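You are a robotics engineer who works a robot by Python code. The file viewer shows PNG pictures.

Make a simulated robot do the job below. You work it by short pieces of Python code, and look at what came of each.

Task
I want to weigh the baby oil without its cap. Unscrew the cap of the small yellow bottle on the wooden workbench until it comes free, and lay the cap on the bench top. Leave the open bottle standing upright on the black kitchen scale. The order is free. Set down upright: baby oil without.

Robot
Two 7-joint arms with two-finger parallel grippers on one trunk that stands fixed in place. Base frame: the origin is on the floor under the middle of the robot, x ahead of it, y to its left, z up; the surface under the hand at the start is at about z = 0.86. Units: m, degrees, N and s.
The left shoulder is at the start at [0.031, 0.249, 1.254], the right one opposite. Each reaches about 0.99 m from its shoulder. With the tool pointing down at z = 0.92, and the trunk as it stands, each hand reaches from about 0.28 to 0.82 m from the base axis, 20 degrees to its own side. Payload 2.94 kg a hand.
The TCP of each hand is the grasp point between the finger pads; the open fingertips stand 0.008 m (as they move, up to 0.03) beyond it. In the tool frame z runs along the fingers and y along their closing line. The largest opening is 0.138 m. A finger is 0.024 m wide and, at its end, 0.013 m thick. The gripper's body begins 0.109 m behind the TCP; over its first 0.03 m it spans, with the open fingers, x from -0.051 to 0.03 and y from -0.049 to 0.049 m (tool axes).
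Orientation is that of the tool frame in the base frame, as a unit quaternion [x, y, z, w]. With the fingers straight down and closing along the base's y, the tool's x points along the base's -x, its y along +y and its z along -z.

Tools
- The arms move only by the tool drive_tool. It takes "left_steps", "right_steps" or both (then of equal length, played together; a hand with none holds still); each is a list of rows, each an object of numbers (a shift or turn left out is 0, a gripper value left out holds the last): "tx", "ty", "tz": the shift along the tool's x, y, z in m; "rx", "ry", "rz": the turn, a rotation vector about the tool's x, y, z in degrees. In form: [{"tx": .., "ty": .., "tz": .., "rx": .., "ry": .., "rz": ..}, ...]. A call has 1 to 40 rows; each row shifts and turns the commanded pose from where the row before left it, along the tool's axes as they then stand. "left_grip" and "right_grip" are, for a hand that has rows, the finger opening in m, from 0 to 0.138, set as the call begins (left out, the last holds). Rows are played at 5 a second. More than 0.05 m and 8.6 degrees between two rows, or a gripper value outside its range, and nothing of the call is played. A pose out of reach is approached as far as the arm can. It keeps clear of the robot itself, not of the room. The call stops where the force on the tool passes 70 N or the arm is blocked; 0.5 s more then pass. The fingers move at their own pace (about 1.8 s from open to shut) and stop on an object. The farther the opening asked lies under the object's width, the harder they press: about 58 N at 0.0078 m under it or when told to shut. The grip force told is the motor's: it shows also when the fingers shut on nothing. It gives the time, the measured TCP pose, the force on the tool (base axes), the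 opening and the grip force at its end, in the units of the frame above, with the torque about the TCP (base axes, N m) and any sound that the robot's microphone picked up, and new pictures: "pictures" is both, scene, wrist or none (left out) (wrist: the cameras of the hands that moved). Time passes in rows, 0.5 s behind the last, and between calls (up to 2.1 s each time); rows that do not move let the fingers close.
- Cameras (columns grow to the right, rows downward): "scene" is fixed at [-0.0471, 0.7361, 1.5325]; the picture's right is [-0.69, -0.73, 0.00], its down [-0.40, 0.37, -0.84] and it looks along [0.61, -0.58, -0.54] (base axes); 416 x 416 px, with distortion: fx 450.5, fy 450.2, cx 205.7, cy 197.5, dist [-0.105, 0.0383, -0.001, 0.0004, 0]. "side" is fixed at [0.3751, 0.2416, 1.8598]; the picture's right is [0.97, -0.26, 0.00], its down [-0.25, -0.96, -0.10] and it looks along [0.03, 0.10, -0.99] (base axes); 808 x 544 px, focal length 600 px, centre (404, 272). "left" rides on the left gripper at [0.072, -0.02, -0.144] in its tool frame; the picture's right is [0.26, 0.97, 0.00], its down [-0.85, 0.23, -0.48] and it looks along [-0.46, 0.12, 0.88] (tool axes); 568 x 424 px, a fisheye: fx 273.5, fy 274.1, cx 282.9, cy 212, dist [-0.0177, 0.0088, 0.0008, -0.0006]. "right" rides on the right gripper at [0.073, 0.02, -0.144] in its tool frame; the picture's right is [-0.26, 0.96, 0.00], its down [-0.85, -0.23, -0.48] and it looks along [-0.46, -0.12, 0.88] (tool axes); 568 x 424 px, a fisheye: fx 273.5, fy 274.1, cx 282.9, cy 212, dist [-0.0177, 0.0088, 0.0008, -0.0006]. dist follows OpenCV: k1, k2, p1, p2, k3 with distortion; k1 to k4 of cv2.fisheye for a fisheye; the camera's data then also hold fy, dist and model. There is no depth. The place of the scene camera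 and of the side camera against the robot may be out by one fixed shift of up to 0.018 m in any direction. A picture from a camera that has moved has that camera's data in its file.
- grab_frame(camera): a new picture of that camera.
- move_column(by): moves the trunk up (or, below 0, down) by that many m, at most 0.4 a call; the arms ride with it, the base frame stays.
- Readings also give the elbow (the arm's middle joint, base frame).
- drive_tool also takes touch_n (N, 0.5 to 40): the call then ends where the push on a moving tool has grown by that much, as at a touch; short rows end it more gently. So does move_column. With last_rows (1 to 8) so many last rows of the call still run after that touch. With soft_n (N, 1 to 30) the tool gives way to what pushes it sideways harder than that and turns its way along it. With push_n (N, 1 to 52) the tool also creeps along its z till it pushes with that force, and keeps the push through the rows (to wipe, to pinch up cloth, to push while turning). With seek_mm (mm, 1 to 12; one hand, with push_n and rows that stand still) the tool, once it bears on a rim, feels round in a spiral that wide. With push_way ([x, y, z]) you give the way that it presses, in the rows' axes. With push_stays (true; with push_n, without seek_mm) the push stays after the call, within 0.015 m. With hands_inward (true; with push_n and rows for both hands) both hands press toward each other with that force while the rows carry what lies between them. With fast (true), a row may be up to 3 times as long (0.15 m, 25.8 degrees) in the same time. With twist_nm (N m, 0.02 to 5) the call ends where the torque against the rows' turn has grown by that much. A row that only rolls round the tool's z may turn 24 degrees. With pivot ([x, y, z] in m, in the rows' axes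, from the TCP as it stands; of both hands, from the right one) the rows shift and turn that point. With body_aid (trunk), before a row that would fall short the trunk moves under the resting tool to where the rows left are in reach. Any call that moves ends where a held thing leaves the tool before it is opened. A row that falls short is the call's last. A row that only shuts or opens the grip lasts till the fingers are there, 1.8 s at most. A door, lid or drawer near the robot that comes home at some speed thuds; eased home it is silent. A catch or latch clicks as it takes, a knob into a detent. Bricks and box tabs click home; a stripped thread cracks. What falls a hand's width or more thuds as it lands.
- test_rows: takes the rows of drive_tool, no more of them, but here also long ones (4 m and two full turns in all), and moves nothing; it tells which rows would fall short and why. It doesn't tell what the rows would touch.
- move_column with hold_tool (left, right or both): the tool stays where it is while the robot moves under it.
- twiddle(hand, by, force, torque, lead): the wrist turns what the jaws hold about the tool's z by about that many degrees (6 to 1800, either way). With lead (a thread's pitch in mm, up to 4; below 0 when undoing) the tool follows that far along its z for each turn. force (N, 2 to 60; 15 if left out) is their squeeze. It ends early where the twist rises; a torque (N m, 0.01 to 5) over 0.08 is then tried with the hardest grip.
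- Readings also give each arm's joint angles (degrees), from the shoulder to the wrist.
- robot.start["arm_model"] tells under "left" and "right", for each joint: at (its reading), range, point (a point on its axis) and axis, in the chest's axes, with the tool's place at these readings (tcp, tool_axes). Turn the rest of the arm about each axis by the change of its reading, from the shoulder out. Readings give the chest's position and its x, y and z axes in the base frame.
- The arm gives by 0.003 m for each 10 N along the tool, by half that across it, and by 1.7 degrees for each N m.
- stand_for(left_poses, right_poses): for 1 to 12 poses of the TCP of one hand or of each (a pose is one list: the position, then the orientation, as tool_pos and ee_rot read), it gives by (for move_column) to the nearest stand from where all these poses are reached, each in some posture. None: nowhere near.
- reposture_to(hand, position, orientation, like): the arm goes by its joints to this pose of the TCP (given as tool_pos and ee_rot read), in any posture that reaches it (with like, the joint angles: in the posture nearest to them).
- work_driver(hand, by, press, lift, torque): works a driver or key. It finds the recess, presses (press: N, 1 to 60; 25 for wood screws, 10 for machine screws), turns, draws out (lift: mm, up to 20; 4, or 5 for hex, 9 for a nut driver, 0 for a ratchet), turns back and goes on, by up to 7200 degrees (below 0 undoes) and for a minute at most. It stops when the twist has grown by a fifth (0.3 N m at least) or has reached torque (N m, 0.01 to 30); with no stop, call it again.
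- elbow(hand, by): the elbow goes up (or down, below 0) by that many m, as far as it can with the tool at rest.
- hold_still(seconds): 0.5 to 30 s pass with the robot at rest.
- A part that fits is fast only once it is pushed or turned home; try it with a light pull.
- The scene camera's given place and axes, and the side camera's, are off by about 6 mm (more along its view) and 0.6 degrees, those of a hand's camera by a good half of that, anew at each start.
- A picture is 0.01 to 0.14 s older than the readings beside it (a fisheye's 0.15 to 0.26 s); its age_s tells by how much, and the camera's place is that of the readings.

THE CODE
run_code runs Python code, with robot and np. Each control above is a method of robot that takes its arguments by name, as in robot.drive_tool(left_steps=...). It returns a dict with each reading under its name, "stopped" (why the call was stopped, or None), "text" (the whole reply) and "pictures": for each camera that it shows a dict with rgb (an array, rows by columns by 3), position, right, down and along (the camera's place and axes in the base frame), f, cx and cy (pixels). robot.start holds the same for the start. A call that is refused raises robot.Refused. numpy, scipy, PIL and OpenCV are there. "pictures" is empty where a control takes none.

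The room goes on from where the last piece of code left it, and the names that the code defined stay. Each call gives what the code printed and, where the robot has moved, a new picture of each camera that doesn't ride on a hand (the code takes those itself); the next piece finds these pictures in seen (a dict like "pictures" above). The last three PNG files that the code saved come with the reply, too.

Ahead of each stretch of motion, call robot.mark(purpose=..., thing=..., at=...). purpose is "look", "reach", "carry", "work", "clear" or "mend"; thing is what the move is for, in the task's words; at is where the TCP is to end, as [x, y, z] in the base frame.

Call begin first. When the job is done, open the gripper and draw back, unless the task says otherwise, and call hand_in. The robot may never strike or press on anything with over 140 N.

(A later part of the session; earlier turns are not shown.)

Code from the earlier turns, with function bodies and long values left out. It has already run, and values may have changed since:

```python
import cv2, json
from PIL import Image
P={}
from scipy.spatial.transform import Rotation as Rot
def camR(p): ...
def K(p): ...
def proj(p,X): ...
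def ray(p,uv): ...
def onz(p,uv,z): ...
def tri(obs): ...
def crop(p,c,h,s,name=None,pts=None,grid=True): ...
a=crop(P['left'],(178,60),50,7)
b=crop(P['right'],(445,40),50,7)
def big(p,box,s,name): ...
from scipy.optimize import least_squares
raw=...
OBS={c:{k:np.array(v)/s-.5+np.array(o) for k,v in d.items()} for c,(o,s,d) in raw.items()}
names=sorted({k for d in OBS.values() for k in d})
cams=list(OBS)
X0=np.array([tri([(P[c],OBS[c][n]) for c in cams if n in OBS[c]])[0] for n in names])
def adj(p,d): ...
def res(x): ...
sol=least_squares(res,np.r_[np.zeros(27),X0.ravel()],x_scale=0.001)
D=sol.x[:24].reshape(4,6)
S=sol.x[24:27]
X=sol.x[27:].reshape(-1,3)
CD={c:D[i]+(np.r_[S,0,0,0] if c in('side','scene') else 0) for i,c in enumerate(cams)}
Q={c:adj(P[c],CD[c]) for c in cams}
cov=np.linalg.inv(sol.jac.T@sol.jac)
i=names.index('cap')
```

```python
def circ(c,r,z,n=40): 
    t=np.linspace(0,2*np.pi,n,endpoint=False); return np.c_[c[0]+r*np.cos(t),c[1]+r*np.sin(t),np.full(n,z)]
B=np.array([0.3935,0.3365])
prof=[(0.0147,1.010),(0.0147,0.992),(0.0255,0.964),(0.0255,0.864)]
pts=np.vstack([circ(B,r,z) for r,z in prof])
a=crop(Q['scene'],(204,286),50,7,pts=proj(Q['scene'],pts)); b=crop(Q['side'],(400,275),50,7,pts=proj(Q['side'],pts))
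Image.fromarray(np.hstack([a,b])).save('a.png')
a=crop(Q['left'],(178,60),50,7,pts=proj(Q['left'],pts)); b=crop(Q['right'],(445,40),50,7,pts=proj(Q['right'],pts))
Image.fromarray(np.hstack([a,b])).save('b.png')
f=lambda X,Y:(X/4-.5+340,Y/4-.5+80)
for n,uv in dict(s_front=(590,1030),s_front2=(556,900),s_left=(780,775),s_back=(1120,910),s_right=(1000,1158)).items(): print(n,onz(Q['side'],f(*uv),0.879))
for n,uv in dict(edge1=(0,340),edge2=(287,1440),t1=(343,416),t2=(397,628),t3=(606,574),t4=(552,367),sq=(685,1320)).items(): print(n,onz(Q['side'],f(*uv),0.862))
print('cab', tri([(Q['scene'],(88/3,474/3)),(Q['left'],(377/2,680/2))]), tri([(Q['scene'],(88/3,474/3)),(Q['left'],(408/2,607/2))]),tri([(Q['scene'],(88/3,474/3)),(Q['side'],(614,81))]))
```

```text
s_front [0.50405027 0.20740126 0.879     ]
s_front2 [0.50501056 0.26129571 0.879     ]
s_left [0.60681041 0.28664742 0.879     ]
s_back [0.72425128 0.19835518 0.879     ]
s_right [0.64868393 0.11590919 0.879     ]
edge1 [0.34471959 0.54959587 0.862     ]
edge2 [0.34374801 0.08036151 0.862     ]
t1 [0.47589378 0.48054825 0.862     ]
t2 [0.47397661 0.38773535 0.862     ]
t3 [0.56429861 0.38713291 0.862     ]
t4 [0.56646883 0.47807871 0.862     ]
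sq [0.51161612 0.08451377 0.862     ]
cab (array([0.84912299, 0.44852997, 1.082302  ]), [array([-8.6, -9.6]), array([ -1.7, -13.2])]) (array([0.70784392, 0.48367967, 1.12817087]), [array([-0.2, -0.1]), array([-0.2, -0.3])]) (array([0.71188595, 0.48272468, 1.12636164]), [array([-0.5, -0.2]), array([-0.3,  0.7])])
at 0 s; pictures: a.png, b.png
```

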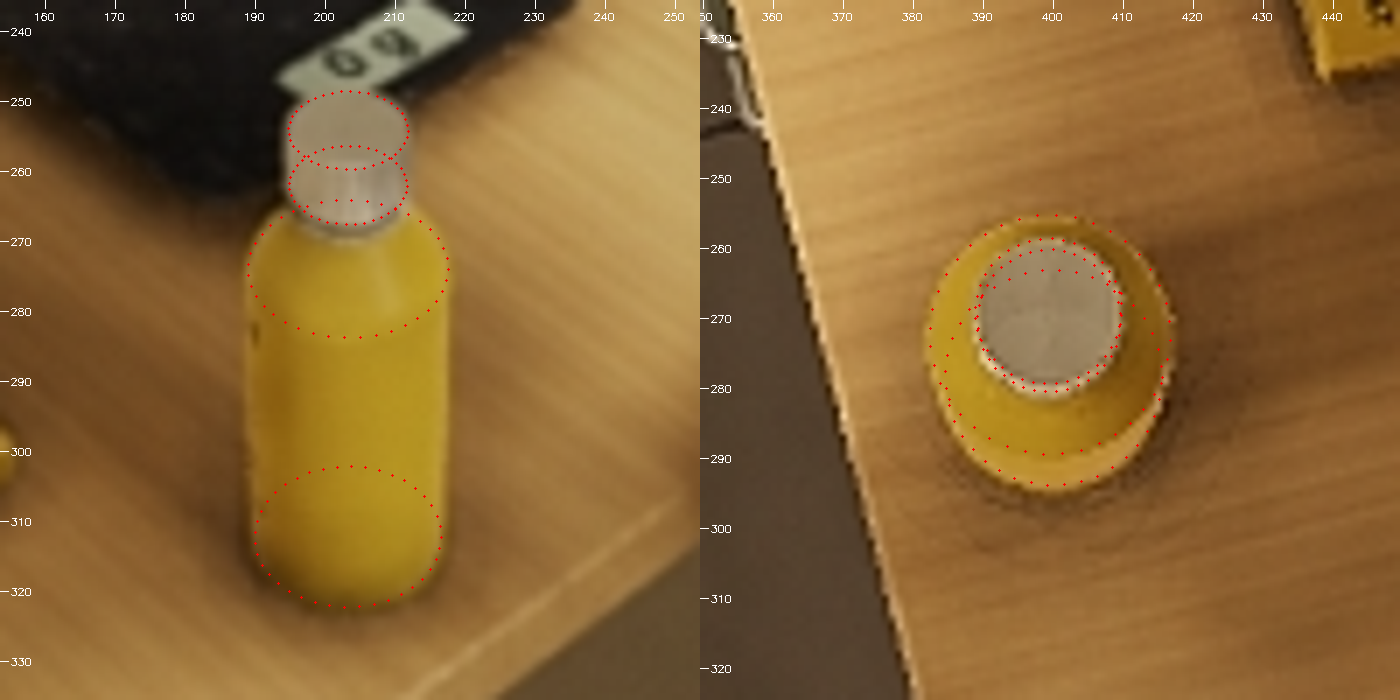

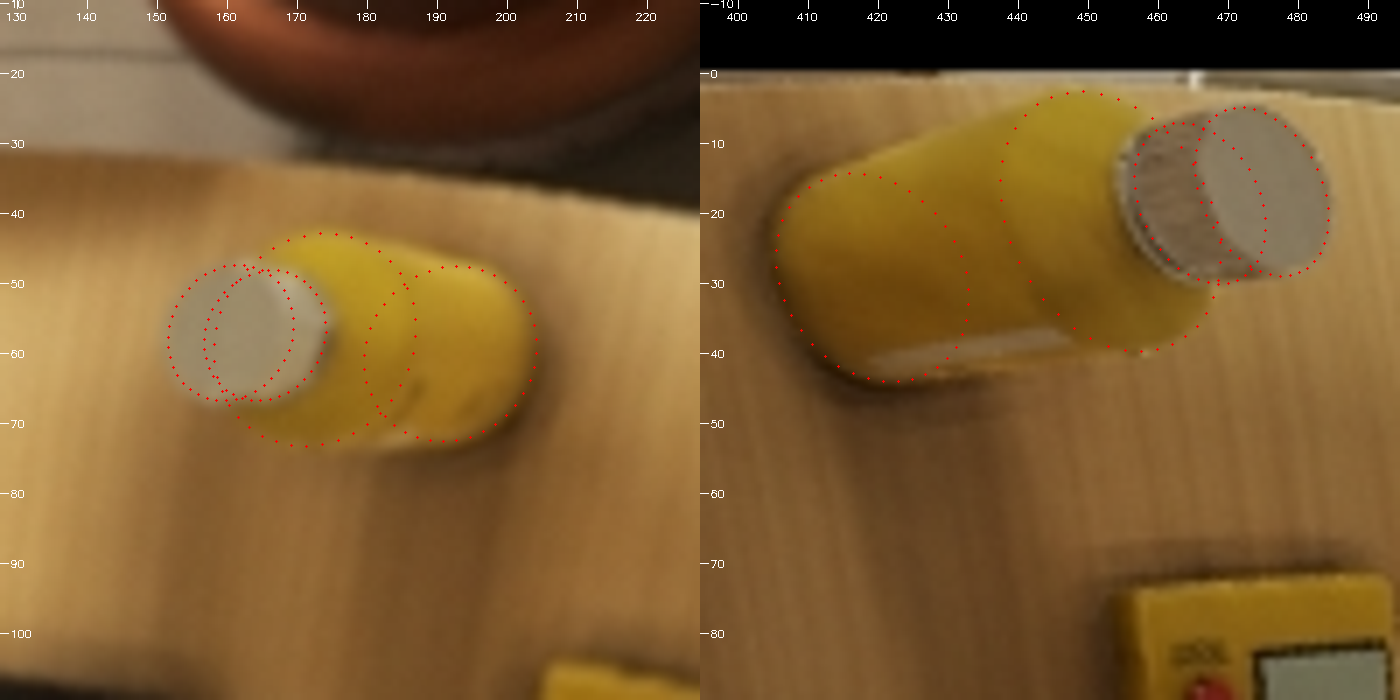

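```python
from scipy.spatial.transform import Slerp
st=robot.start
def side_R(az,tilt,cam_up):
    a,t=np.radians([az,tilt]); z=np.array([np.cos(a)*np.cos(t),np.sin(a)*np.cos(t),-np.sin(t)])
    up=np.array([np.cos(a)*np.sin(t),np.sin(a)*np.sin(t),np.cos(t)]); x=up if cam_up else -up
    return Rot.from_matrix(np.c_[x,np.cross(z,x),z])
def down_R(yaw): return Rot.from_euler('z',yaw,degrees=True)*Rot.from_quat([0,1,0,0])
def rows_from(poses):
    rows=[]
    for (p0,R0),(p1,R1) in zip(poses[:-1],poses[1:]):
        t=R0.inv().apply(np.array(p1)-p0); r=np.degrees((R0.inv()*R1).as_rotvec())
        rows.append({k:float(round(v,6)) for k,v in zip(('tx','ty','tz','rx','ry','rz'),np.r_[t,r])})
    return rows
def pose(r,h): return (np.array(r[h+'_tool_pos']),Rot.from_quat(r[h+'_ee_rot']))
CH=np.array(st['chest axes']); print(CH)
def fk(h,q,r=st):
    m=st['arm_model'][h]; R=np.eye(3); t=np.zeros(3); pts=[]
    for i in range(7):
        p=np.array(m['point'][i]); a=np.array(m['axis'][i]); a=a/np.linalg.norm(a)
        pts.append(R@p+t)
        Ri=Rot.from_rotvec(a*np.radians(q[i]-m['at'][i])).as_matrix()
        t=t+R@(p-Ri@p); R=R@Ri
    C=np.array(r['chest axes']).T; c=np.array(r['chest position'])
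    return C@(R@np.array(m['tcp'])+t)+c, C@R@np.array(m['tool_axes']).T, np.array(pts)@C.T+c
for h in('left','right'): print(fk(h,st[h+'_joint angles']))
def ik(h,p,R,q0,r=st,w=0.0002):
    rg=np.array(st['arm_model'][h]['range']); q0=np.clip(np.array(q0,float),rg[:,0]+1,rg[:,1]-1)
    def f(q):
        a,b,_=fk(h,q,r); return np.r_[(a-p)*10,Rot.from_matrix(b@R.as_matrix().T).as_rotvec()*3,w*(q-q0)]
    s=least_squares(f,q0,bounds=(rg[:,0],rg[:,1])); return s.x,np.linalg.norm(s.fun[:6])
def line(a,b,n):
    sl=Slerp([0,1],Rot.concatenate([a[1],b[1]])); return [(a[0]+(b[0]-a[0])*s,sl(s)) for s in np.linspace(0,1,n+1)]
G=np.r_[B,0.92]
for up in (False,True):
  for az in (50,65,80):
    R=side_R(az,27,up); a=pose(st,'right'); b=(G-0.10*R.apply([0,0,1]),R)
    ps=line(a,b,24)+line(b,(G,R),4)[1:]
    q=st['right_joint angles']
    for p_,R_ in ps: q,e=ik('right',p_,R_,q)
    print(up,az,np.round(np.degrees((a[1].inv()*R).magnitude())),np.round(q),round(e,4),np.round(fk('right',q)[2][3],3))
    print('   ',robot.test_rows(right_steps=rows_from(ps))['text'])
```

```text
[[ 9.99e-01 -2.00e-04 -4.50e-02]
 [ 2.00e-04  1.00e+00 -4.00e-04]
 [ 4.50e-02  4.00e-04  9.99e-01]]
(array([0.46046607, 0.53534505, 1.24939017]), array([[-1.00001603e+00,  1.43303303e-03,  6.09078651e-05],
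       [ 1.40135329e-03,  9.99999046e-01, -4.42655028e-04],
       [-6.14439827e-05, -4.34272494e-04, -1.00001705e+00]]), array([[0.03622428, 0.17499616, 1.25374804],
       [0.0313775 , 0.2487981 , 1.25443557],
       [0.04359306, 0.33669833, 1.32325644],
       [0.10327223, 0.53608576, 1.48565253],
       [0.21647234, 0.53210689, 1.50550923],
       [0.46046203, 0.53543591, 1.506351  ],
       [0.46040345, 0.53539514, 1.45139789]]))
(array([0.50368006, 0.08110715, 1.14105478]), array([[-9.99985178e-01, -8.55822221e-04,  9.13381818e-04],
       [-8.34187045e-04,  9.99998908e-01,  1.89597937e-03],
       [-9.14716480e-04,  1.91127751e-03, -9.99984733e-01]]), array([[ 0.0361453 , -0.17490392,  1.2536882 ],
       [ 0.05871543, -0.24119394,  1.27733707],
       [ 0.16839541, -0.25463918,  1.29721501],
       [ 0.42773999, -0.25444658,  1.34682218],
       [ 0.49184413, -0.16102807,  1.36652141],
       [ 0.50348147,  0.08057967,  1.39810633],
       [ 0.50350385,  0.08070697,  1.34305333]]))
False 50 79.0 [ 111.   -9. -107.   99. -164.   63.  -55.] 0.0 [ 0.363 -0.023  1.313]
    right hand would fall short: row 23, 24 (row 23: the arm would meet the robot's body; short by 0.008 m and 2.0 degrees; another posture of the arm reaches the last pose; with body_aid the robot looks for a place from which the rows are in reach)
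False 65 88.0 [  55.    8.  -70.  100. -164.   47. -139.] 0.0 [ 0.35  -0.219  1.031]
    every row is in reach
False 80 98.0 [  74.   13.  -84.   94. -148.   24. -137.] 0.0 [ 0.41  -0.218  1.141]
    every row is in reach
True 50 138.0 [ 111.   -9. -107.   99. -164.   63.  125.] 0.0 [ 0.363 -0.023  1.313]
    right hand would fall short: row 24 (row 24: the arm would meet the robot's body; short by 0.014 m and 6.0 degrees; another posture of the arm reaches the last pose; with body_aid the robot looks for a place from which the rows are in reach)
True 65 125.0 [  43.    5.  -61.  100. -162.   48.   23.] 0.0 [ 0.296 -0.217  0.975]
    every row is in reach
True 80 113.0 [  50.    9.  -64.   91. -132.   35.   -1.] 0.0 [ 0.331 -0.236  1.008]
    every row is in reach
at 0 s; pictures: scene, side
```

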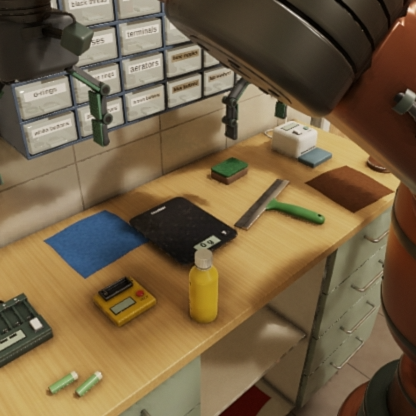

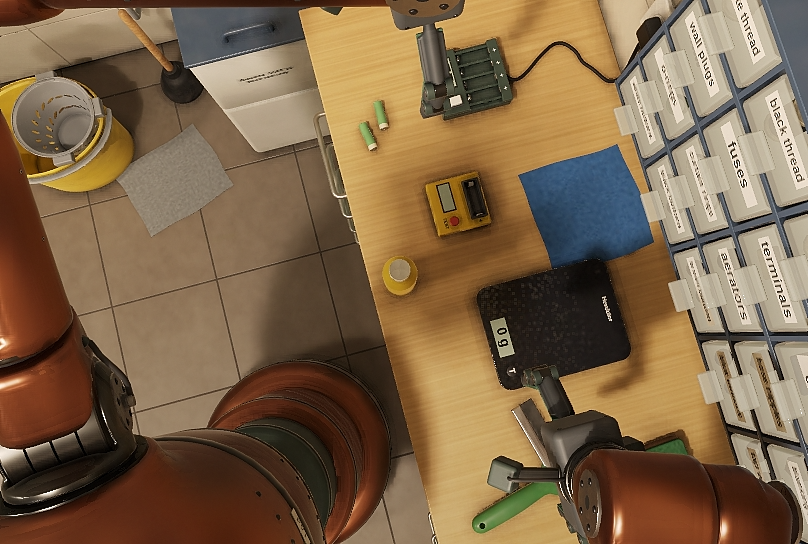

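```python
def tool_ray(p,r,h,uv):
    t,R=pose(r,h); return R.inv().apply(p['position']-t),R.inv().apply(ray(p,uv))
def on_tool(p,r,h,uv,ax,val):
    o,v=tool_ray(p,r,h,uv); return o+v*(val-o[ax])/v[ax]
for n,(X_,Y_) in dict(tip_top=(741,650),rear_top=(846,738),tip_bot=(749,785),rear_bot=(846,885),prox_top=(868,752),prox_rear=(1012,895)).items():
    uv=(X_/4-.5+208,Y_/4-.5); print(n,np.round(on_tool(P['right'],st,'right',uv,1,0.069),4))
SC=np.array([0.618,0.201])
for az,tilt in((80,20),(75,20),(85,20)):
    R=side_R(az,tilt,True); a=pose(st,'right'); G=np.r_[B,0.92]; b=(G-0.10*R.apply([0,0,1]),R)
    R2=side_R(60,tilt,True); G2=np.r_[SC,0.938]
    ps=line(a,b,16)+line(b,(G,R),2)[1:]+line((G+[0,0,.045],R),(G2+[0,0,.027],R2),6)+[(G2,R2),(G2-0.1*R2.apply([0,0,1]),R2)]
    q=st['right_joint angles']
    for i,(p_,R_) in enumerate(ps):
        q,e=ik('right',p_,R_,q)
        if i in(8,16,18,26,27): print(az,i,np.round(q),round(e,4),np.round(fk('right',q)[2][3],3))
    print('   ',robot.test_rows(right_steps=rows_from(ps))['text'])
for yaw in(-90,-120,-150,-170):
    a=pose(st,'left'); b=(np.r_[B,1.09],down_R(yaw)); ps=line(a,b,20)+[(np.r_[B,1.022],b[1])]
    q=st['left_joint angles']
    for p_,R_ in ps: q,e=ik('left',p_,R_,q)
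    print(yaw,np.round(q),round(e,4),np.round(fk('left',q)[2][3],3))
    ps+=[(np.r_[B,1.022],down_R(yaw+k*20)) for k in range(1,19)]
    print('   ',robot.test_rows(left_steps=rows_from(ps))['text'])
```

```text
tip_top [ 0.0131  0.069  -0.0041]
rear_top [ 0.0144  0.069  -0.0389]
tip_bot [-0.0097  0.069  -0.0019]
rear_bot [-0.006   0.069  -0.0379]
prox_top [ 0.0152  0.069  -0.0447]
prox_rear [ 0.0153  0.069  -0.075 ]
80 8 [ 75.  30. -63.  92. -79.  65. -66.] 0.0 [ 0.417 -0.324  1.191]
80 16 [  38.   21.  -57.  107. -127.   34.  -11.] 0.0 [ 0.281 -0.331  0.973]
80 18 [  42.    8.  -61.   89. -128.   28.  -14.] 0.0 [ 0.295 -0.243  0.972]
80 26 [  46.   19.  -49.   80. -120.   25.  -16.] 0.0 [ 0.324 -0.31   1.008]
80 27 [  38.   31.  -44.   99. -123.   32.  -10.] 0.0 [ 0.286 -0.392  1.004]
    every row is in reach
75 8 [ 75.  31. -63.  95. -82.  63. -62.] 0.0 [ 0.416 -0.33   1.191]
75 16 [  33.   18.  -55.  112. -140.   39.   -3.] 0.0 [ 0.254 -0.321  0.951]
75 18 [  38.    6.  -58.   93. -141.   32.   -5.] 0.0 [ 0.272 -0.237  0.955]
75 26 [  47.   20.  -50.   80. -120.   24.  -15.] 0.0 [ 0.328 -0.312  1.012]
75 27 [  39.   31.  -45.   99. -123.   31.   -9.] 0.0 [ 0.29  -0.394  1.008]
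    every row is in reach
85 8 [ 75.  29. -62.  89. -77.  67. -70.] 0.0 [ 0.418 -0.317  1.191]
85 16 [  43.   24.  -61.  102. -112.   29.  -23.] 0.0 [ 0.307 -0.338  0.999]
85 18 [  46.   10.  -65.   85. -112.   25.  -27.] 0.0 [ 0.315 -0.246  0.99 ]
85 26 [  46.   19.  -49.   80. -120.   25.  -16.] 0.0 [ 0.325 -0.31   1.009]
85 27 [  39.   31.  -44.   99. -123.   31.  -10.] 0.0 [ 0.287 -0.392  1.004]
    every row is in reach
-90 [-35. 133.  31. 138. 107. -54. -33.] 0.0 [0.158 0.524 1.475]
    left hand would fall short: row 32, 33, 34, 35, 36, 37, 38, 39 (row 32: joint 2, 7 at its end (1 is at the shoulder); short by 0.001 m and 6.0 degrees; another posture of the arm reaches the last pose; with body_aid the robot looks for a place from which the rows are in reach)
-120 [-36. 132.  33. 138. 107. -55. -63.] 0.0 [0.157 0.528 1.469]
    left hand would fall short: row 34, 35, 36, 37, 38, 39 (row 34: joint 2, 7 at its end (1 is at the shoulder); short by 0.001 m and 16.0 degrees; another posture of the arm reaches the last pose; with body_aid the robot looks for a place from which the rows are in reach)
-150 [-38. 131.  34. 138. 106. -56. -92.] 0.0 [0.157 0.532 1.464]
    left hand would fall short: row 35, 36, 37, 38, 39 (row 35: joint 2, 7 at its end (1 is at the shoulder); short by 0.002 m and 6.0 degrees; another posture of the arm reaches the last pose; with body_aid the robot looks for a place from which the rows are in reach)
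-170 [ -39.  131.   35.  138.  106.  -57. -112.] 0.0 [0.156 0.534 1.461]
    left hand would fall short: row 36, 37, 38, 39 (row 36: joint 2, 7 at its end (1 is at the shoulder); short by 0.001 m and 7.0 degrees; another posture of the arm reaches the last pose; with body_aid the robot looks for a place from which the rows are in reach)
at 0 s; pictures: scene, side
```

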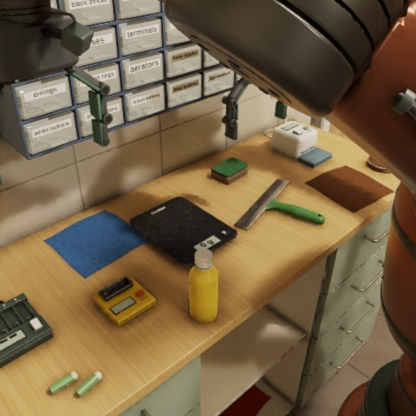

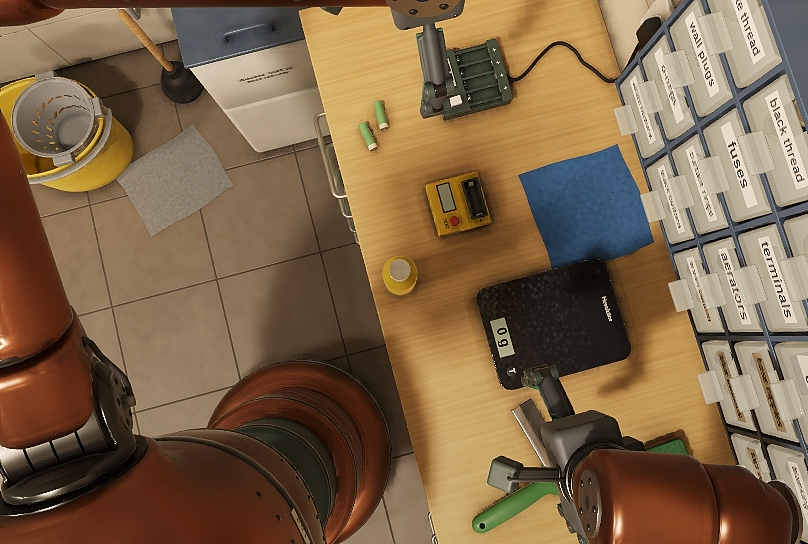

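```python
def ease(n,ramp=0.2):
    t=(np.arange(n)+.5)/n; v=np.minimum(1,np.minimum(t,1-t)/ramp); return np.r_[0,np.cumsum(v)/v.sum()]
def bez(pts,s):
    pts=[np.array(p,float) for p in pts]
    while len(pts)>1: pts=[a*(1-s)+b*s for a,b in zip(pts[:-1],pts[1:])]
    return pts[0]
def chk(rows): return round(max(np.linalg.norm([r['tx'],r['ty'],r['tz']]) for r in rows),4),round(max(np.linalg.norm([r['rx'],r['ry'],r['rz']]) for r in rows),2)
def show(r):
    print(r['text'])
RG=side_R(82,20,True); zr=RG.apply([0,0,1]); GR=np.r_[B,0.918]-0.004*zr
N=28; s=ease(N,0.14)
a=pose(st,'right'); sl=Slerp([0,1],Rot.concatenate([a[1],RG])); pre=GR-0.065*zr
psR=[(bez([a[0],a[0]+[-0.06,0.03,-0.06],pre-0.08*zr,pre],u),sl(min(1,u/0.85))) for u in s]
a=pose(st,'left'); YAW0=-200; preL=np.r_[B,1.075]
psL=[a]+[(bez([a[0],a[0]+[-0.02,-0.08,-0.04],preL+[0,0,0.08],preL],u),down_R(YAW0*u)) for u in s[1:]]
rR,rL=rows_from(psR),rows_from(psL); print(chk(rR),chk(rL))
# clearance of right fingers to the bottle / bench on the way
fp=np.array([[x,y,z] for x in(-.012,.012) for y in(-.095,-.045,.045,.095) for z in(.03,0,-.04,-.08)]+[[.095,.02,-.144],[-.051,0,-.109]])
for p_,R_ in psR[::3]+psR[-1:]:
    W=R_.apply(fp)+p_; d=np.hypot(W[:,0]-B[0],W[:,1]-B[1]); print(np.round(p_,3),'min z',W[:,2].min().round(3),'to axis',d.min().round(3),'max x',W[:,0].max().round(3))
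t=robot.test_rows(left_steps=rL,right_steps=rR); print(t['text'])
```

```text
(np.float64(0.0143), np.float64(5.61)) (np.float64(0.0133), np.float64(8.31))
[0.504 0.082 1.14 ] min z 1.11 to axis 0.187 max x 0.555
[0.495 0.086 1.132] min z 1.096 to axis 0.181 max x 0.551
[0.473 0.101 1.107] min z 1.059 to axis 0.165 max x 0.537
[0.451 0.121 1.078] min z 1.023 to axis 0.151 max x 0.526
[0.43  0.144 1.048] min z 0.991 to axis 0.141 max x 0.522
[0.412 0.169 1.019] min z 0.966 to axis 0.129 max x 0.513
[0.397 0.196 0.992] min z 0.949 to axis 0.108 max x 0.498
[0.388 0.225 0.969] min z 0.939 to axis 0.091 max x 0.485
[0.383 0.253 0.95 ] min z 0.929 to axis 0.067 max x 0.482
[0.384 0.271 0.942] min z 0.921 to axis 0.056 max x 0.483
[0.384 0.272 0.942] min z 0.92 to axis 0.056 max x 0.483
every row is in reach
at 0 s; pictures: scene, side
```

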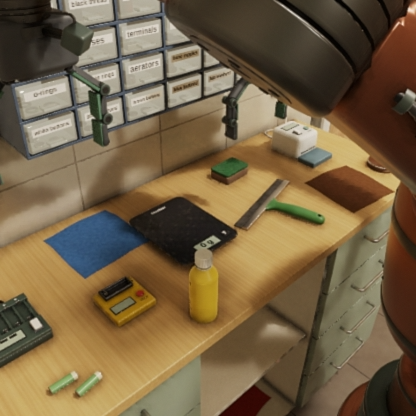

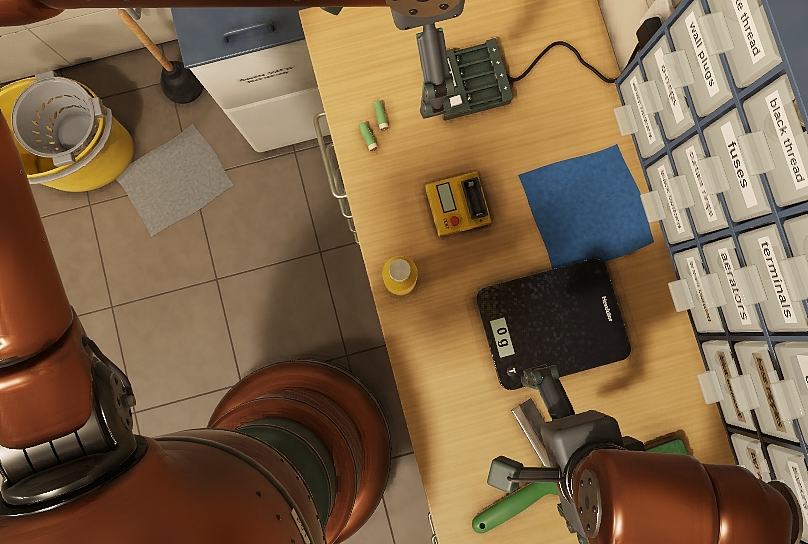

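```python
robot.mark(purpose='reach',thing='small yellow bottle and its cap',at=[float(v) for v in pre])
r1=robot.drive_tool(left_steps=rL,right_steps=rR,left_grip=0.046,right_grip=0.085)
show(r1)
cmd={'left':psL[-1],'right':psR[-1]}
def grab(cs=('left','right','scene','side')):
    out={}
    for c in cs:
        r=robot.grab_frame(camera=c); out[c]=r['pictures'][c]
    return out
P1=grab()
for c in('left','right'): Image.fromarray(P1[c]['rgb']).resize((1136,848),Image.LANCZOS).save(c+'.png')
```

```text
time: 6.2
left_tool_pos: [0.3941, 0.3359, 1.0742]
left_ee_rot: [0.984, -0.176, -0.001, -0.001]
left_force: [0.5, -0.2, 0.0]
left_wrist_torque: [0.01, 0.01, -0.02]
left_gripper_width: 0.046
left_grasp_force: 0.0
left_joint angles: [-32.9, 126.8, 40.3, 136.2, 113.3, -66.5, -145.1]
left_elbow: [0.1331, 0.5479, 1.458]
right_tool_pos: [0.3835, 0.2721, 0.9411]
right_ee_rot: [0.62, 0.536, 0.433, -0.376]
right_force: [0.2, -0.2, -0.5]
right_wrist_torque: [0.06, -0.04, -0.01]
right_gripper_width: 0.0854
right_grasp_force: 0.1
right_joint angles: [43.4, 19.2, -62.1, 100.3, -123.4, 28.6, -12.2]
right_elbow: [0.3081, -0.311, 0.9885]
left joints allow a turn about the tool's z of: [30.0, -330.0]
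right joints allow a turn about the tool's z of: [130.0, -230.0]
trunk travel left (down, up): [-0.425, 0.309]
chest position: [0.0166, 0.0003, 1.2541]
chest axes: [[0.999, 0.0, -0.0451], [0.0, 1.0, -0.0001], [0.0451, 0.0001, 0.999]]
at 6 s; pictures: scene, side, left.png, right.png
```

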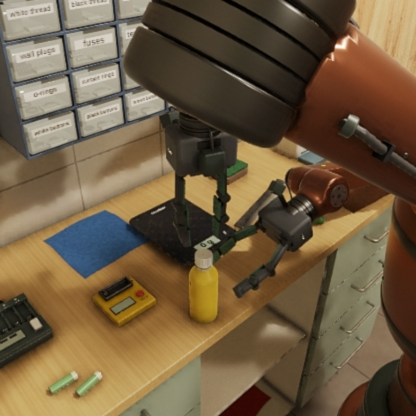

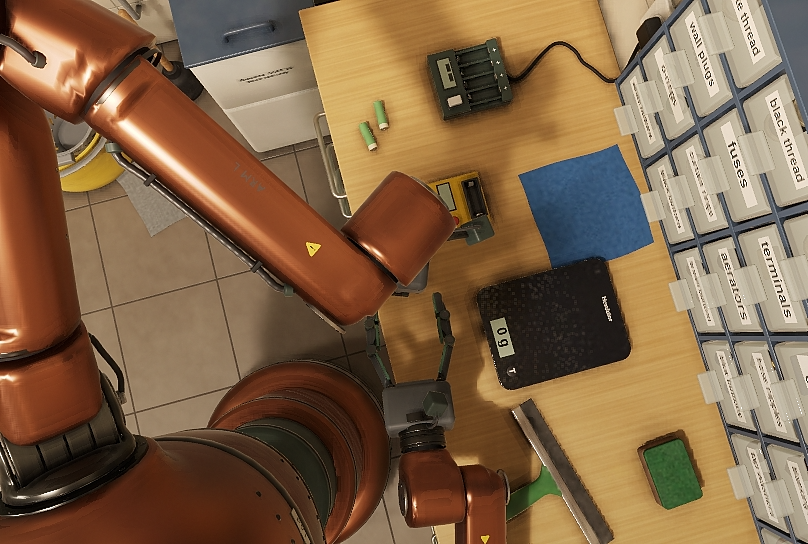

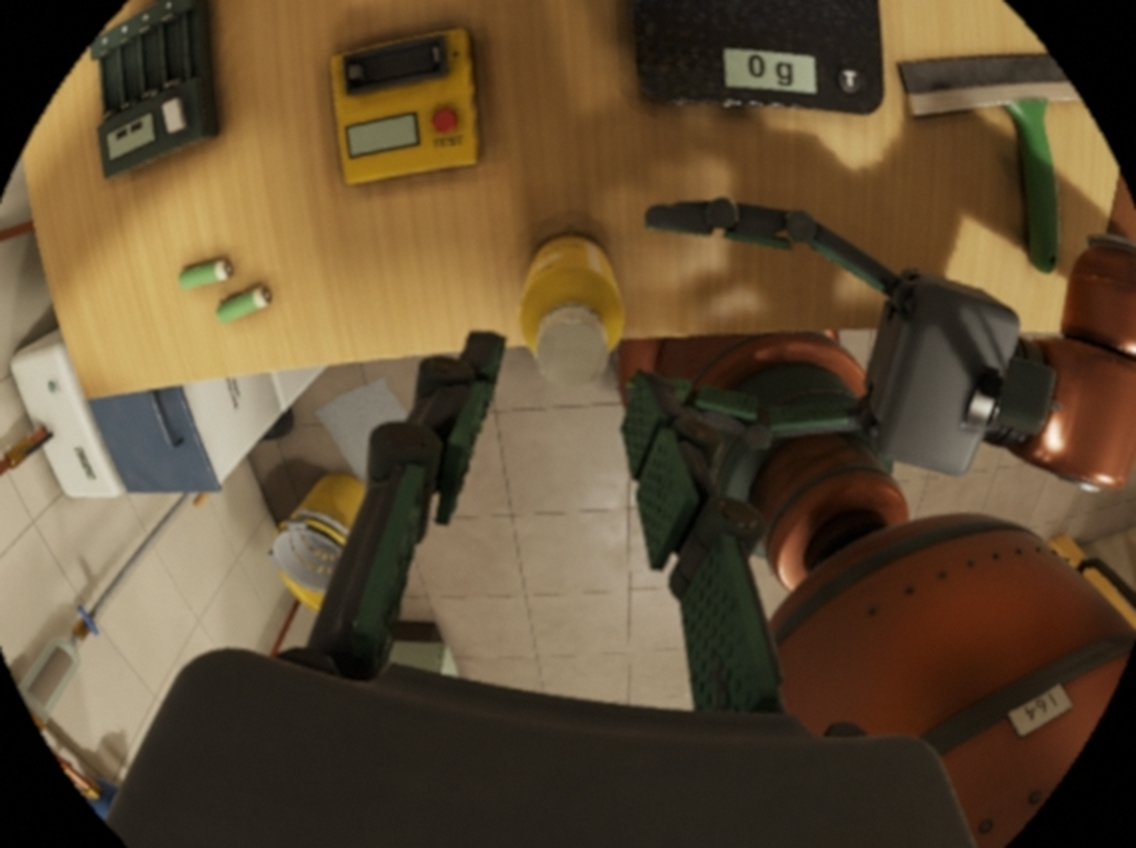

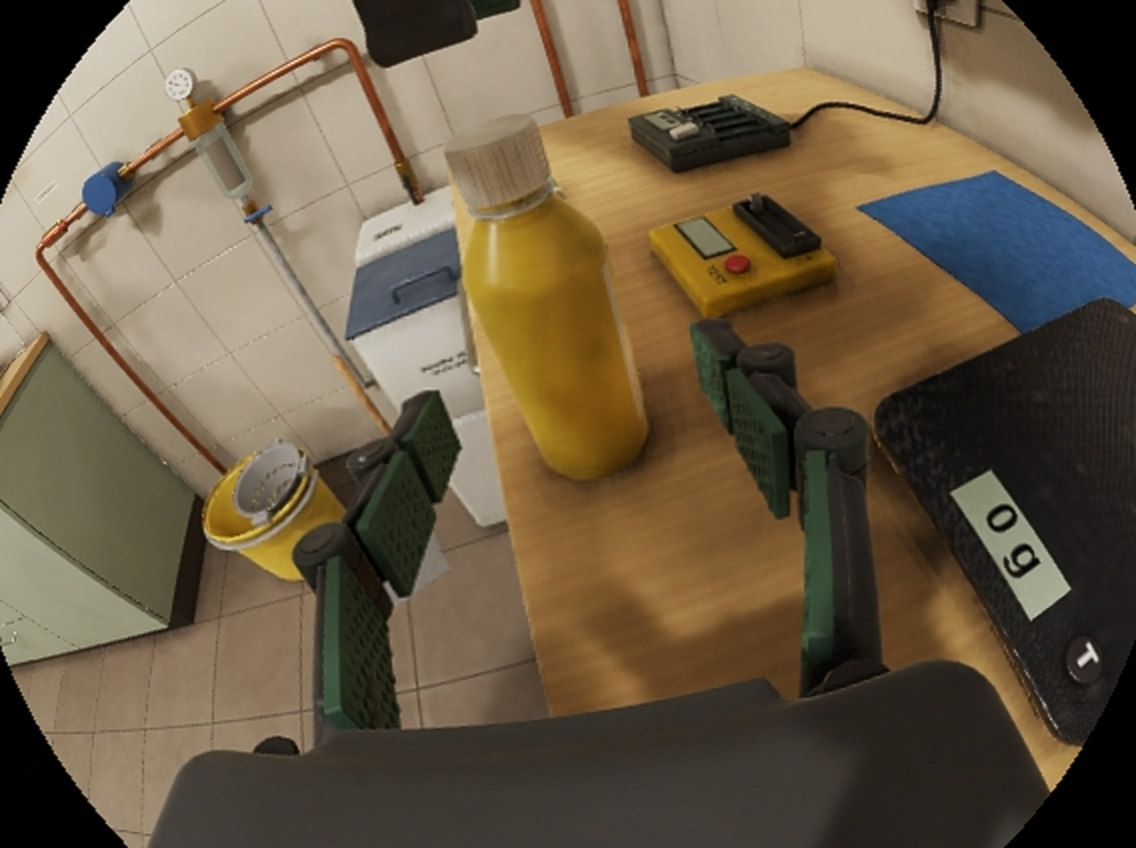

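```python
big(P1['left'],(80,10,450,270),4,'a.png')
big(P1['right'],(170,0,550,320),4,'b.png')
a=crop(P1['left'],(286,165),60,6); b=crop(P1['right'],(245,60),60,6)
Image.fromarray(np.hstack([a,b])).save('c.png')
```

```text
at 6 s; pictures: a.png, b.png, c.png
```

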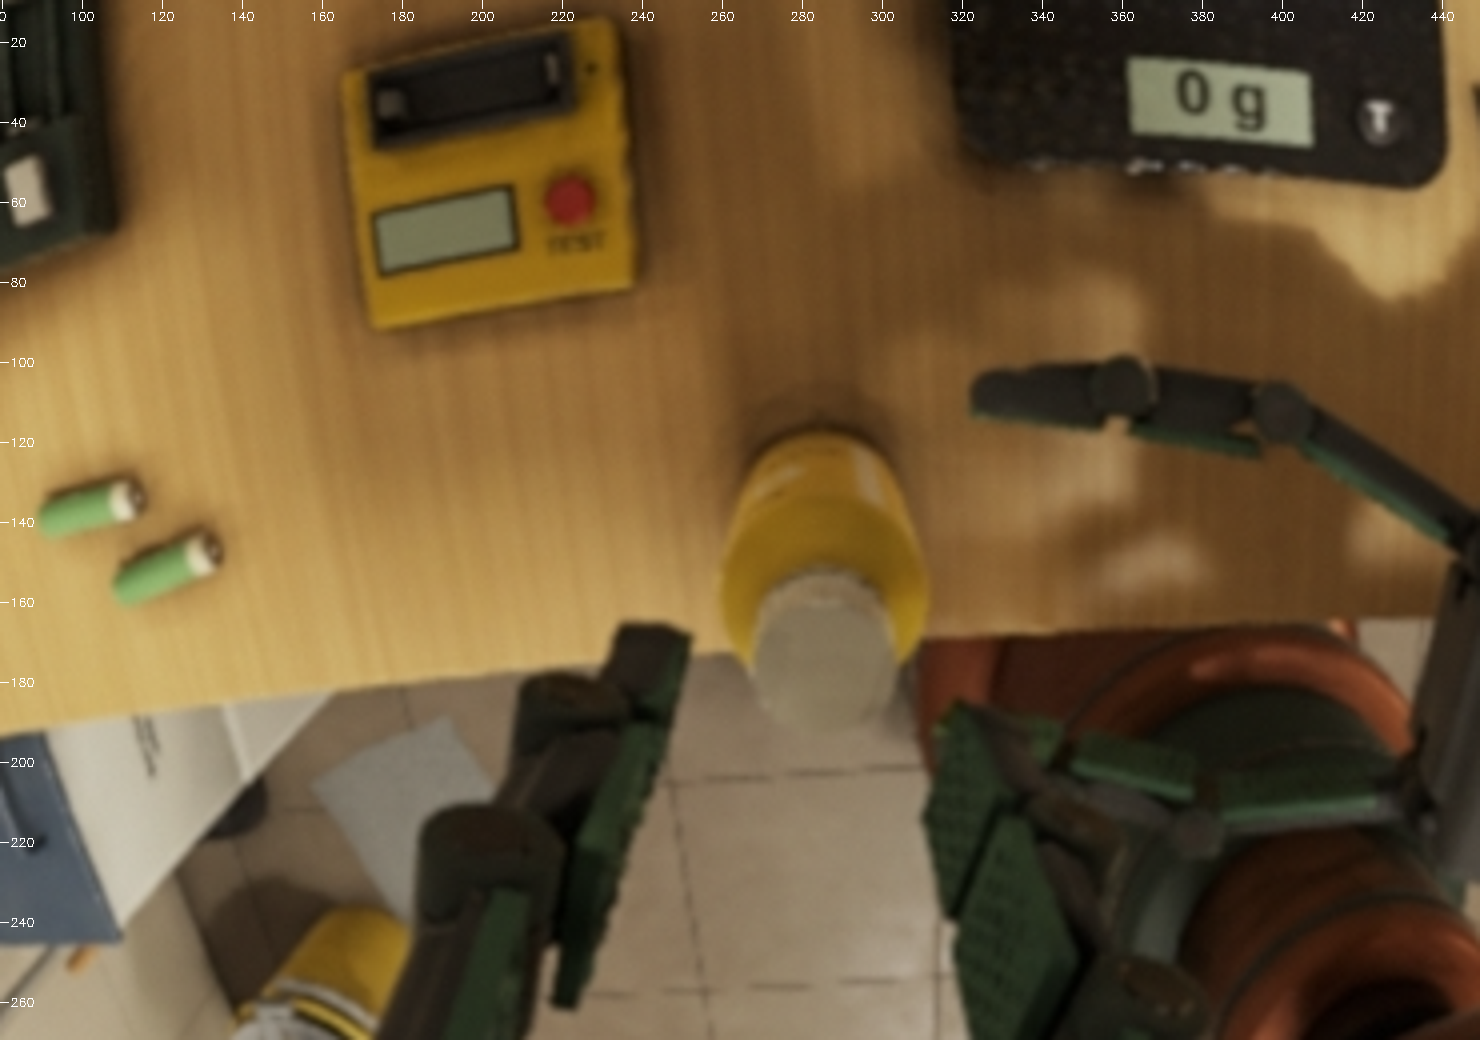

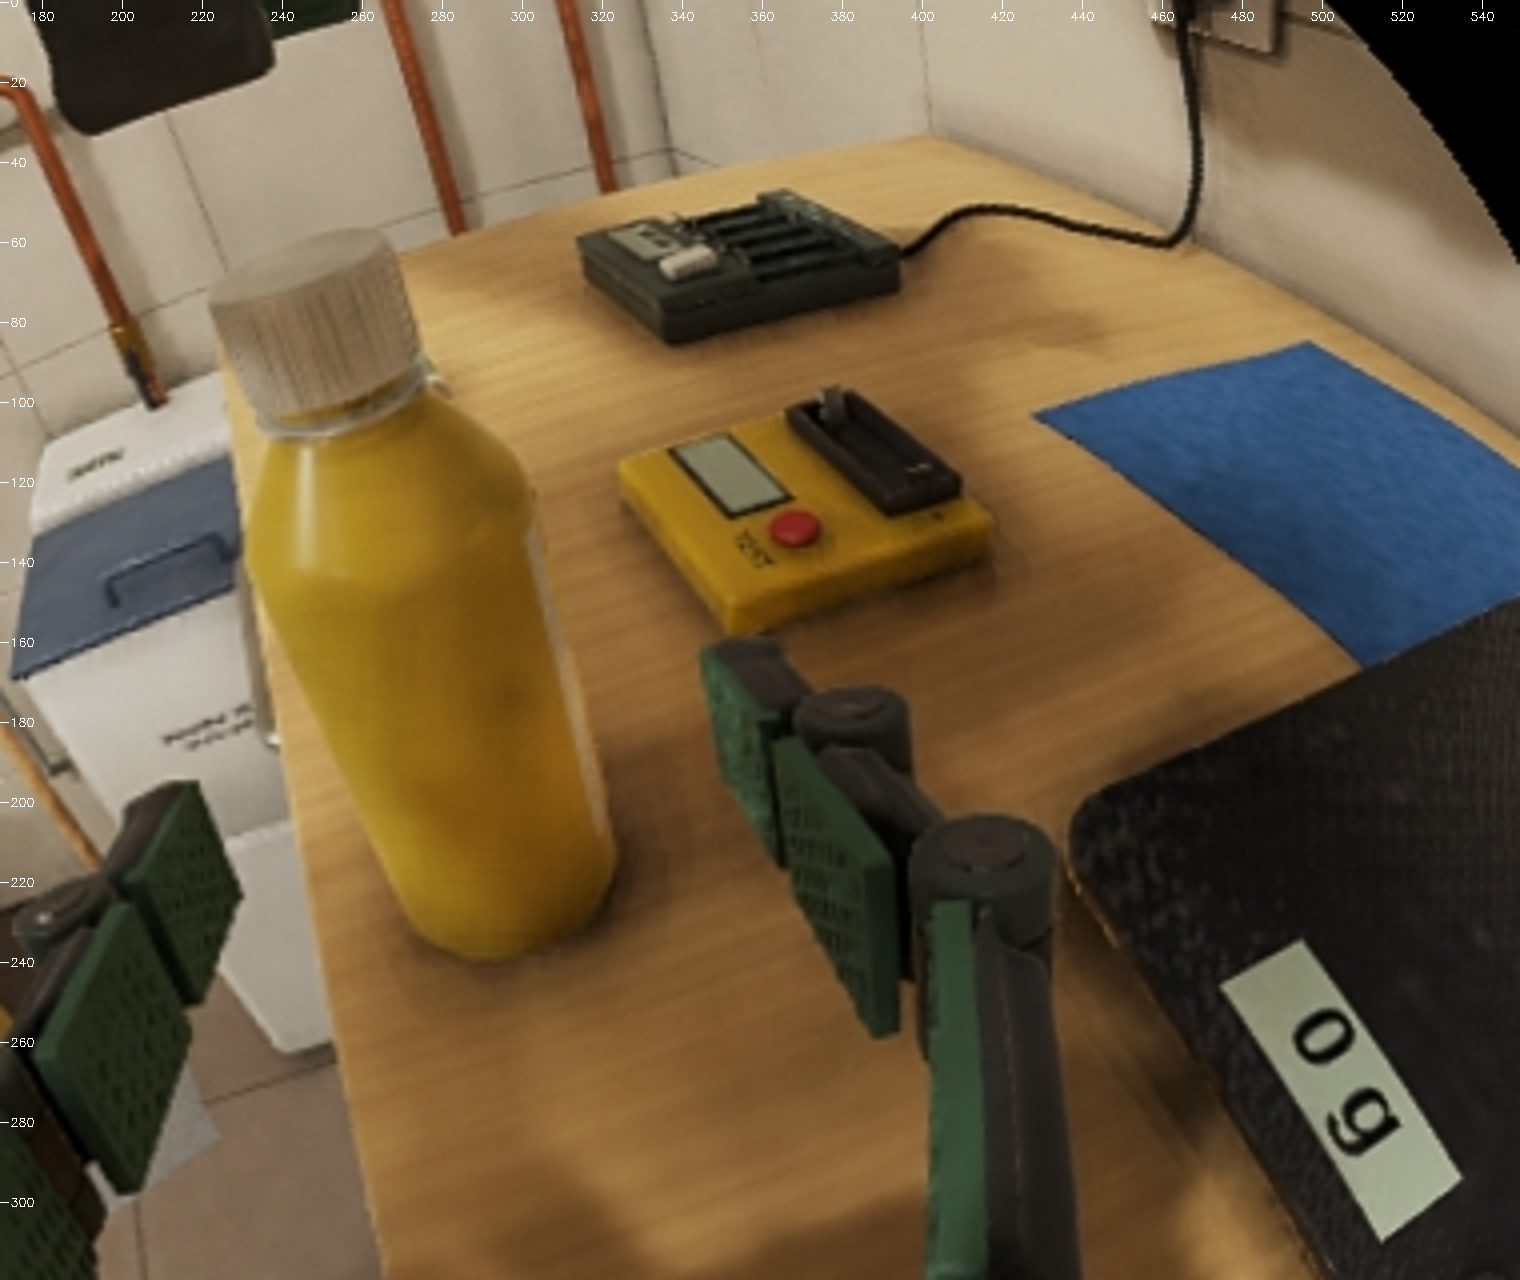

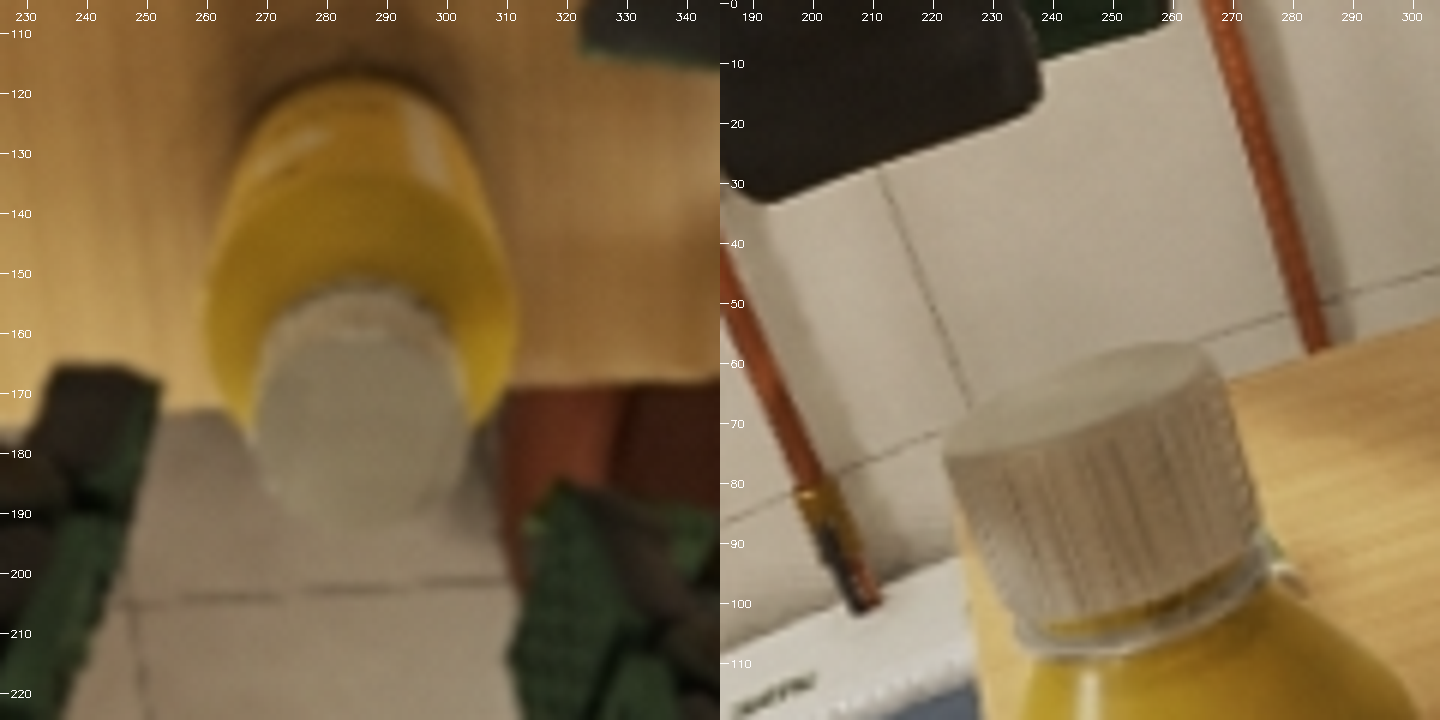

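```python
raw1={'left':((80,10),4,dict(red=(569,201),dA=(1131,133),dB=(1128,57),dC=(1311,72),dD=(1313,148),b1=(202,556),b2=(124,500),sw=(27,190),td=(446,231))),
'right':((170,0),4,dict(red=(795,526),dA=(1221,985),dB=(1302,940),dC=(1463,1178),dD=(1382,1242),c1=(1031,414),c2=(1310,341),sw=(687,259),td=(730,474)))}
OBS1={c:{k:np.array(v)/s-.5+np.array(o) for k,v in d.items()} for c,(o,s,d) in raw1.items()}
OBS1['left']['cap']=np.array([285.6,177.0]); OBS1['right']['cap']=np.array([244.2,66.3])
views=[(c,P[c],st,OBS[c]) for c in cams]+[(c,P1[c],r1,OBS1[c]) for c in('left','right')]
def adjc(c,p,r,d):
    if c in('left','right'):
        R=pose(r,c)[1]; return adj(p,np.r_[R.apply(d[:3]),R.apply(d[3:6])])
    return adj(p,d)
def res2(x):
    D=x[:24].reshape(4,6); S=x[24:27]; E=x[27:27+24].reshape(4,6); X=x[51:].reshape(-1,3); r=[]; k=0
    for c,p,rr,ob in views:
        d=D[cams.index(c)].copy()
        if c in('side','scene'): d[:3]+=S
        else:
            d=d+E[k]; r+=list(E[k,:3]/0.0004)+list(E[k,3:]/np.radians(0.1)); k+=1
        q=adjc(c,p,rr,d); ns=list(ob)
        r+=list(((proj(q,X[[names.index(n) for n in ns]])-np.array([ob[n] for n in ns]))/0.5).ravel())
    for i,c in enumerate(cams):
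        fixed=c in('side','scene'); r+=list(D[i,:3]/(0.004 if fixed else 0.002))+list(D[i,3:]/np.radians(0.4 if fixed else 0.25))
    return np.array(r+list(S/0.009))
sol=least_squares(res2,np.r_[np.zeros(51),X.ravel()],x_scale=0.001,loss='soft_l1',f_scale=2)
D=sol.x[:24].reshape(4,6);S=sol.x[24:27];E=sol.x[27:51].reshape(4,6);X=sol.x[51:].reshape(-1,3)
print(sol.cost,S); print(cams); print(np.round(D[:,:3],4),np.round(np.degrees(D[:,3:]),2)); print(np.round(E[:,:3],4),np.round(np.degrees(E[:,3:]),2))
for n,x in zip(names,X): print(n,np.round(x,4))
cov=np.linalg.inv(sol.jac.T@sol.jac); i=names.index('cap'); print(np.sqrt(np.diag(cov))[51+3*i:54+3*i])
CD={c:D[i]+(np.r_[S,0,0,0] if c in('side','scene') else 0) for i,c in enumerate(cams)}
def cal(Pn,r): return {c:adjc(c,Pn[c],r,CD[c]) for c in Pn}
Q1=cal(P1,r1); CAP=X[i].copy()
# fingertips
for n,uv in dict(l1=(252.5,168),l2=(318.5,184.5)).items(): print(n,on_tool(Q1['left'],r1,'left',uv,0,0.012),on_tool(Q1['left'],r1,'left',uv,1,-0.023 if n=='l1' else .023))
for n,uv in dict(r1=(344.5,162),r2=(218.5,195)).items(): print(n,on_tool(Q1['right'],r1,'right',uv,0,0.012),on_tool(Q1['right'],r1,'right',uv,1,0.0427 if n=='r1' else -.0427))
for n,uv in dict(a=(191,33.3),b=(237.5,17.5)).items():
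    print(n,[np.round(on_tool(Q1['right'],r1,'left',uv,1,y),4) for y in(-0.036,-0.023,0.023,0.036)])
prof=[(0.015,CAP[2]),(0.015,CAP[2]-0.018),(0.0145,CAP[2]-0.022),(0.026,CAP[2]-0.046),(0.026,0.864)]
pts=np.vstack([circ(CAP,r,z) for r,z in prof])
a=crop(Q1['left'],(286,165),60,6,pts=proj(Q1['left'],pts)); b=crop(Q1['right'],(255,90),60,6,pts=proj(Q1['right'],pts))
Image.fromarray(np.hstack([a,b])).save('c.png')
```

```text
40.664565781834355 [ 0.00263213  0.00213883 -0.01184109]
['side', 'left', 'right', 'scene']
[[-0.0028  0.0012 -0.001 ]
 [ 0.0027 -0.0017 -0.    ]
 [ 0.0008 -0.001   0.004 ]
 [ 0.0034 -0.0008 -0.001 ]] [[-0.1   0.06 -0.13]
 [ 0.13 -0.09 -0.39]
 [-0.18  0.02  0.1 ]
 [ 0.13  0.65  0.36]]
[[ 0.0001 -0.0001 -0.    ]
 [ 0.0001 -0.0002 -0.0002]
 [ 0.      0.      0.    ]
 [-0.0001  0.0001  0.0003]] [[ 0.02  0.01  0.17]
 [ 0.02  0.01  0.01]
 [-0.   -0.03 -0.38]
 [-0.05 -0.01  0.  ]]
b1 [0.4042 0.5612 0.8693]
b2 [0.4313 0.5915 0.8683]
c1 [0.6277 0.4529 0.8625]
c2 [0.8035 0.4603 0.8627]
c3 [0.8134 0.2859 0.8622]
cap [0.3913 0.3346 1.0106]
dA [0.5127 0.2309 0.8791]
dB [0.5376 0.2305 0.8784]
dC [0.5372 0.1698 0.88  ]
dD [0.5124 0.1701 0.88  ]
logo [0.6998 0.2013 0.8799]
red [0.5008 0.4024 0.8808]
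sq [0.5446 0.0935 0.8648]
sw [0.5542 0.5938 0.8923]
td [0.4993 0.4439 0.8768]
[0.0006222  0.00063889 0.00107336]
l1 [ 0.012      -0.02537651  0.02576855] [ 0.05283699 -0.023      -0.08534839]
l2 [0.012      0.02086489 0.02684902] [0.00884457 0.023      0.03548907]
r1 [0.012      0.04374548 0.02705054] [0.01463948 0.0427     0.0199641 ]
r2 [ 0.012      -0.04250188  0.02512471] [ 0.01180136 -0.0427      0.02565183]
a [array([-0.0465, -0.036 ,  0.0354]), array([-0.04  , -0.023 ,  0.0341]), array([-0.0169,  0.023 ,  0.0296]), array([-0.0103,  0.036 ,  0.0283])]
b [array([-0.0082, -0.036 ,  0.0356]), array([-0.0042, -0.023 ,  0.0343]), array([0.0101, 0.023 , 0.0297]), array([0.0141, 0.036 , 0.0284])]
at 6 s; pictures: c.png
```

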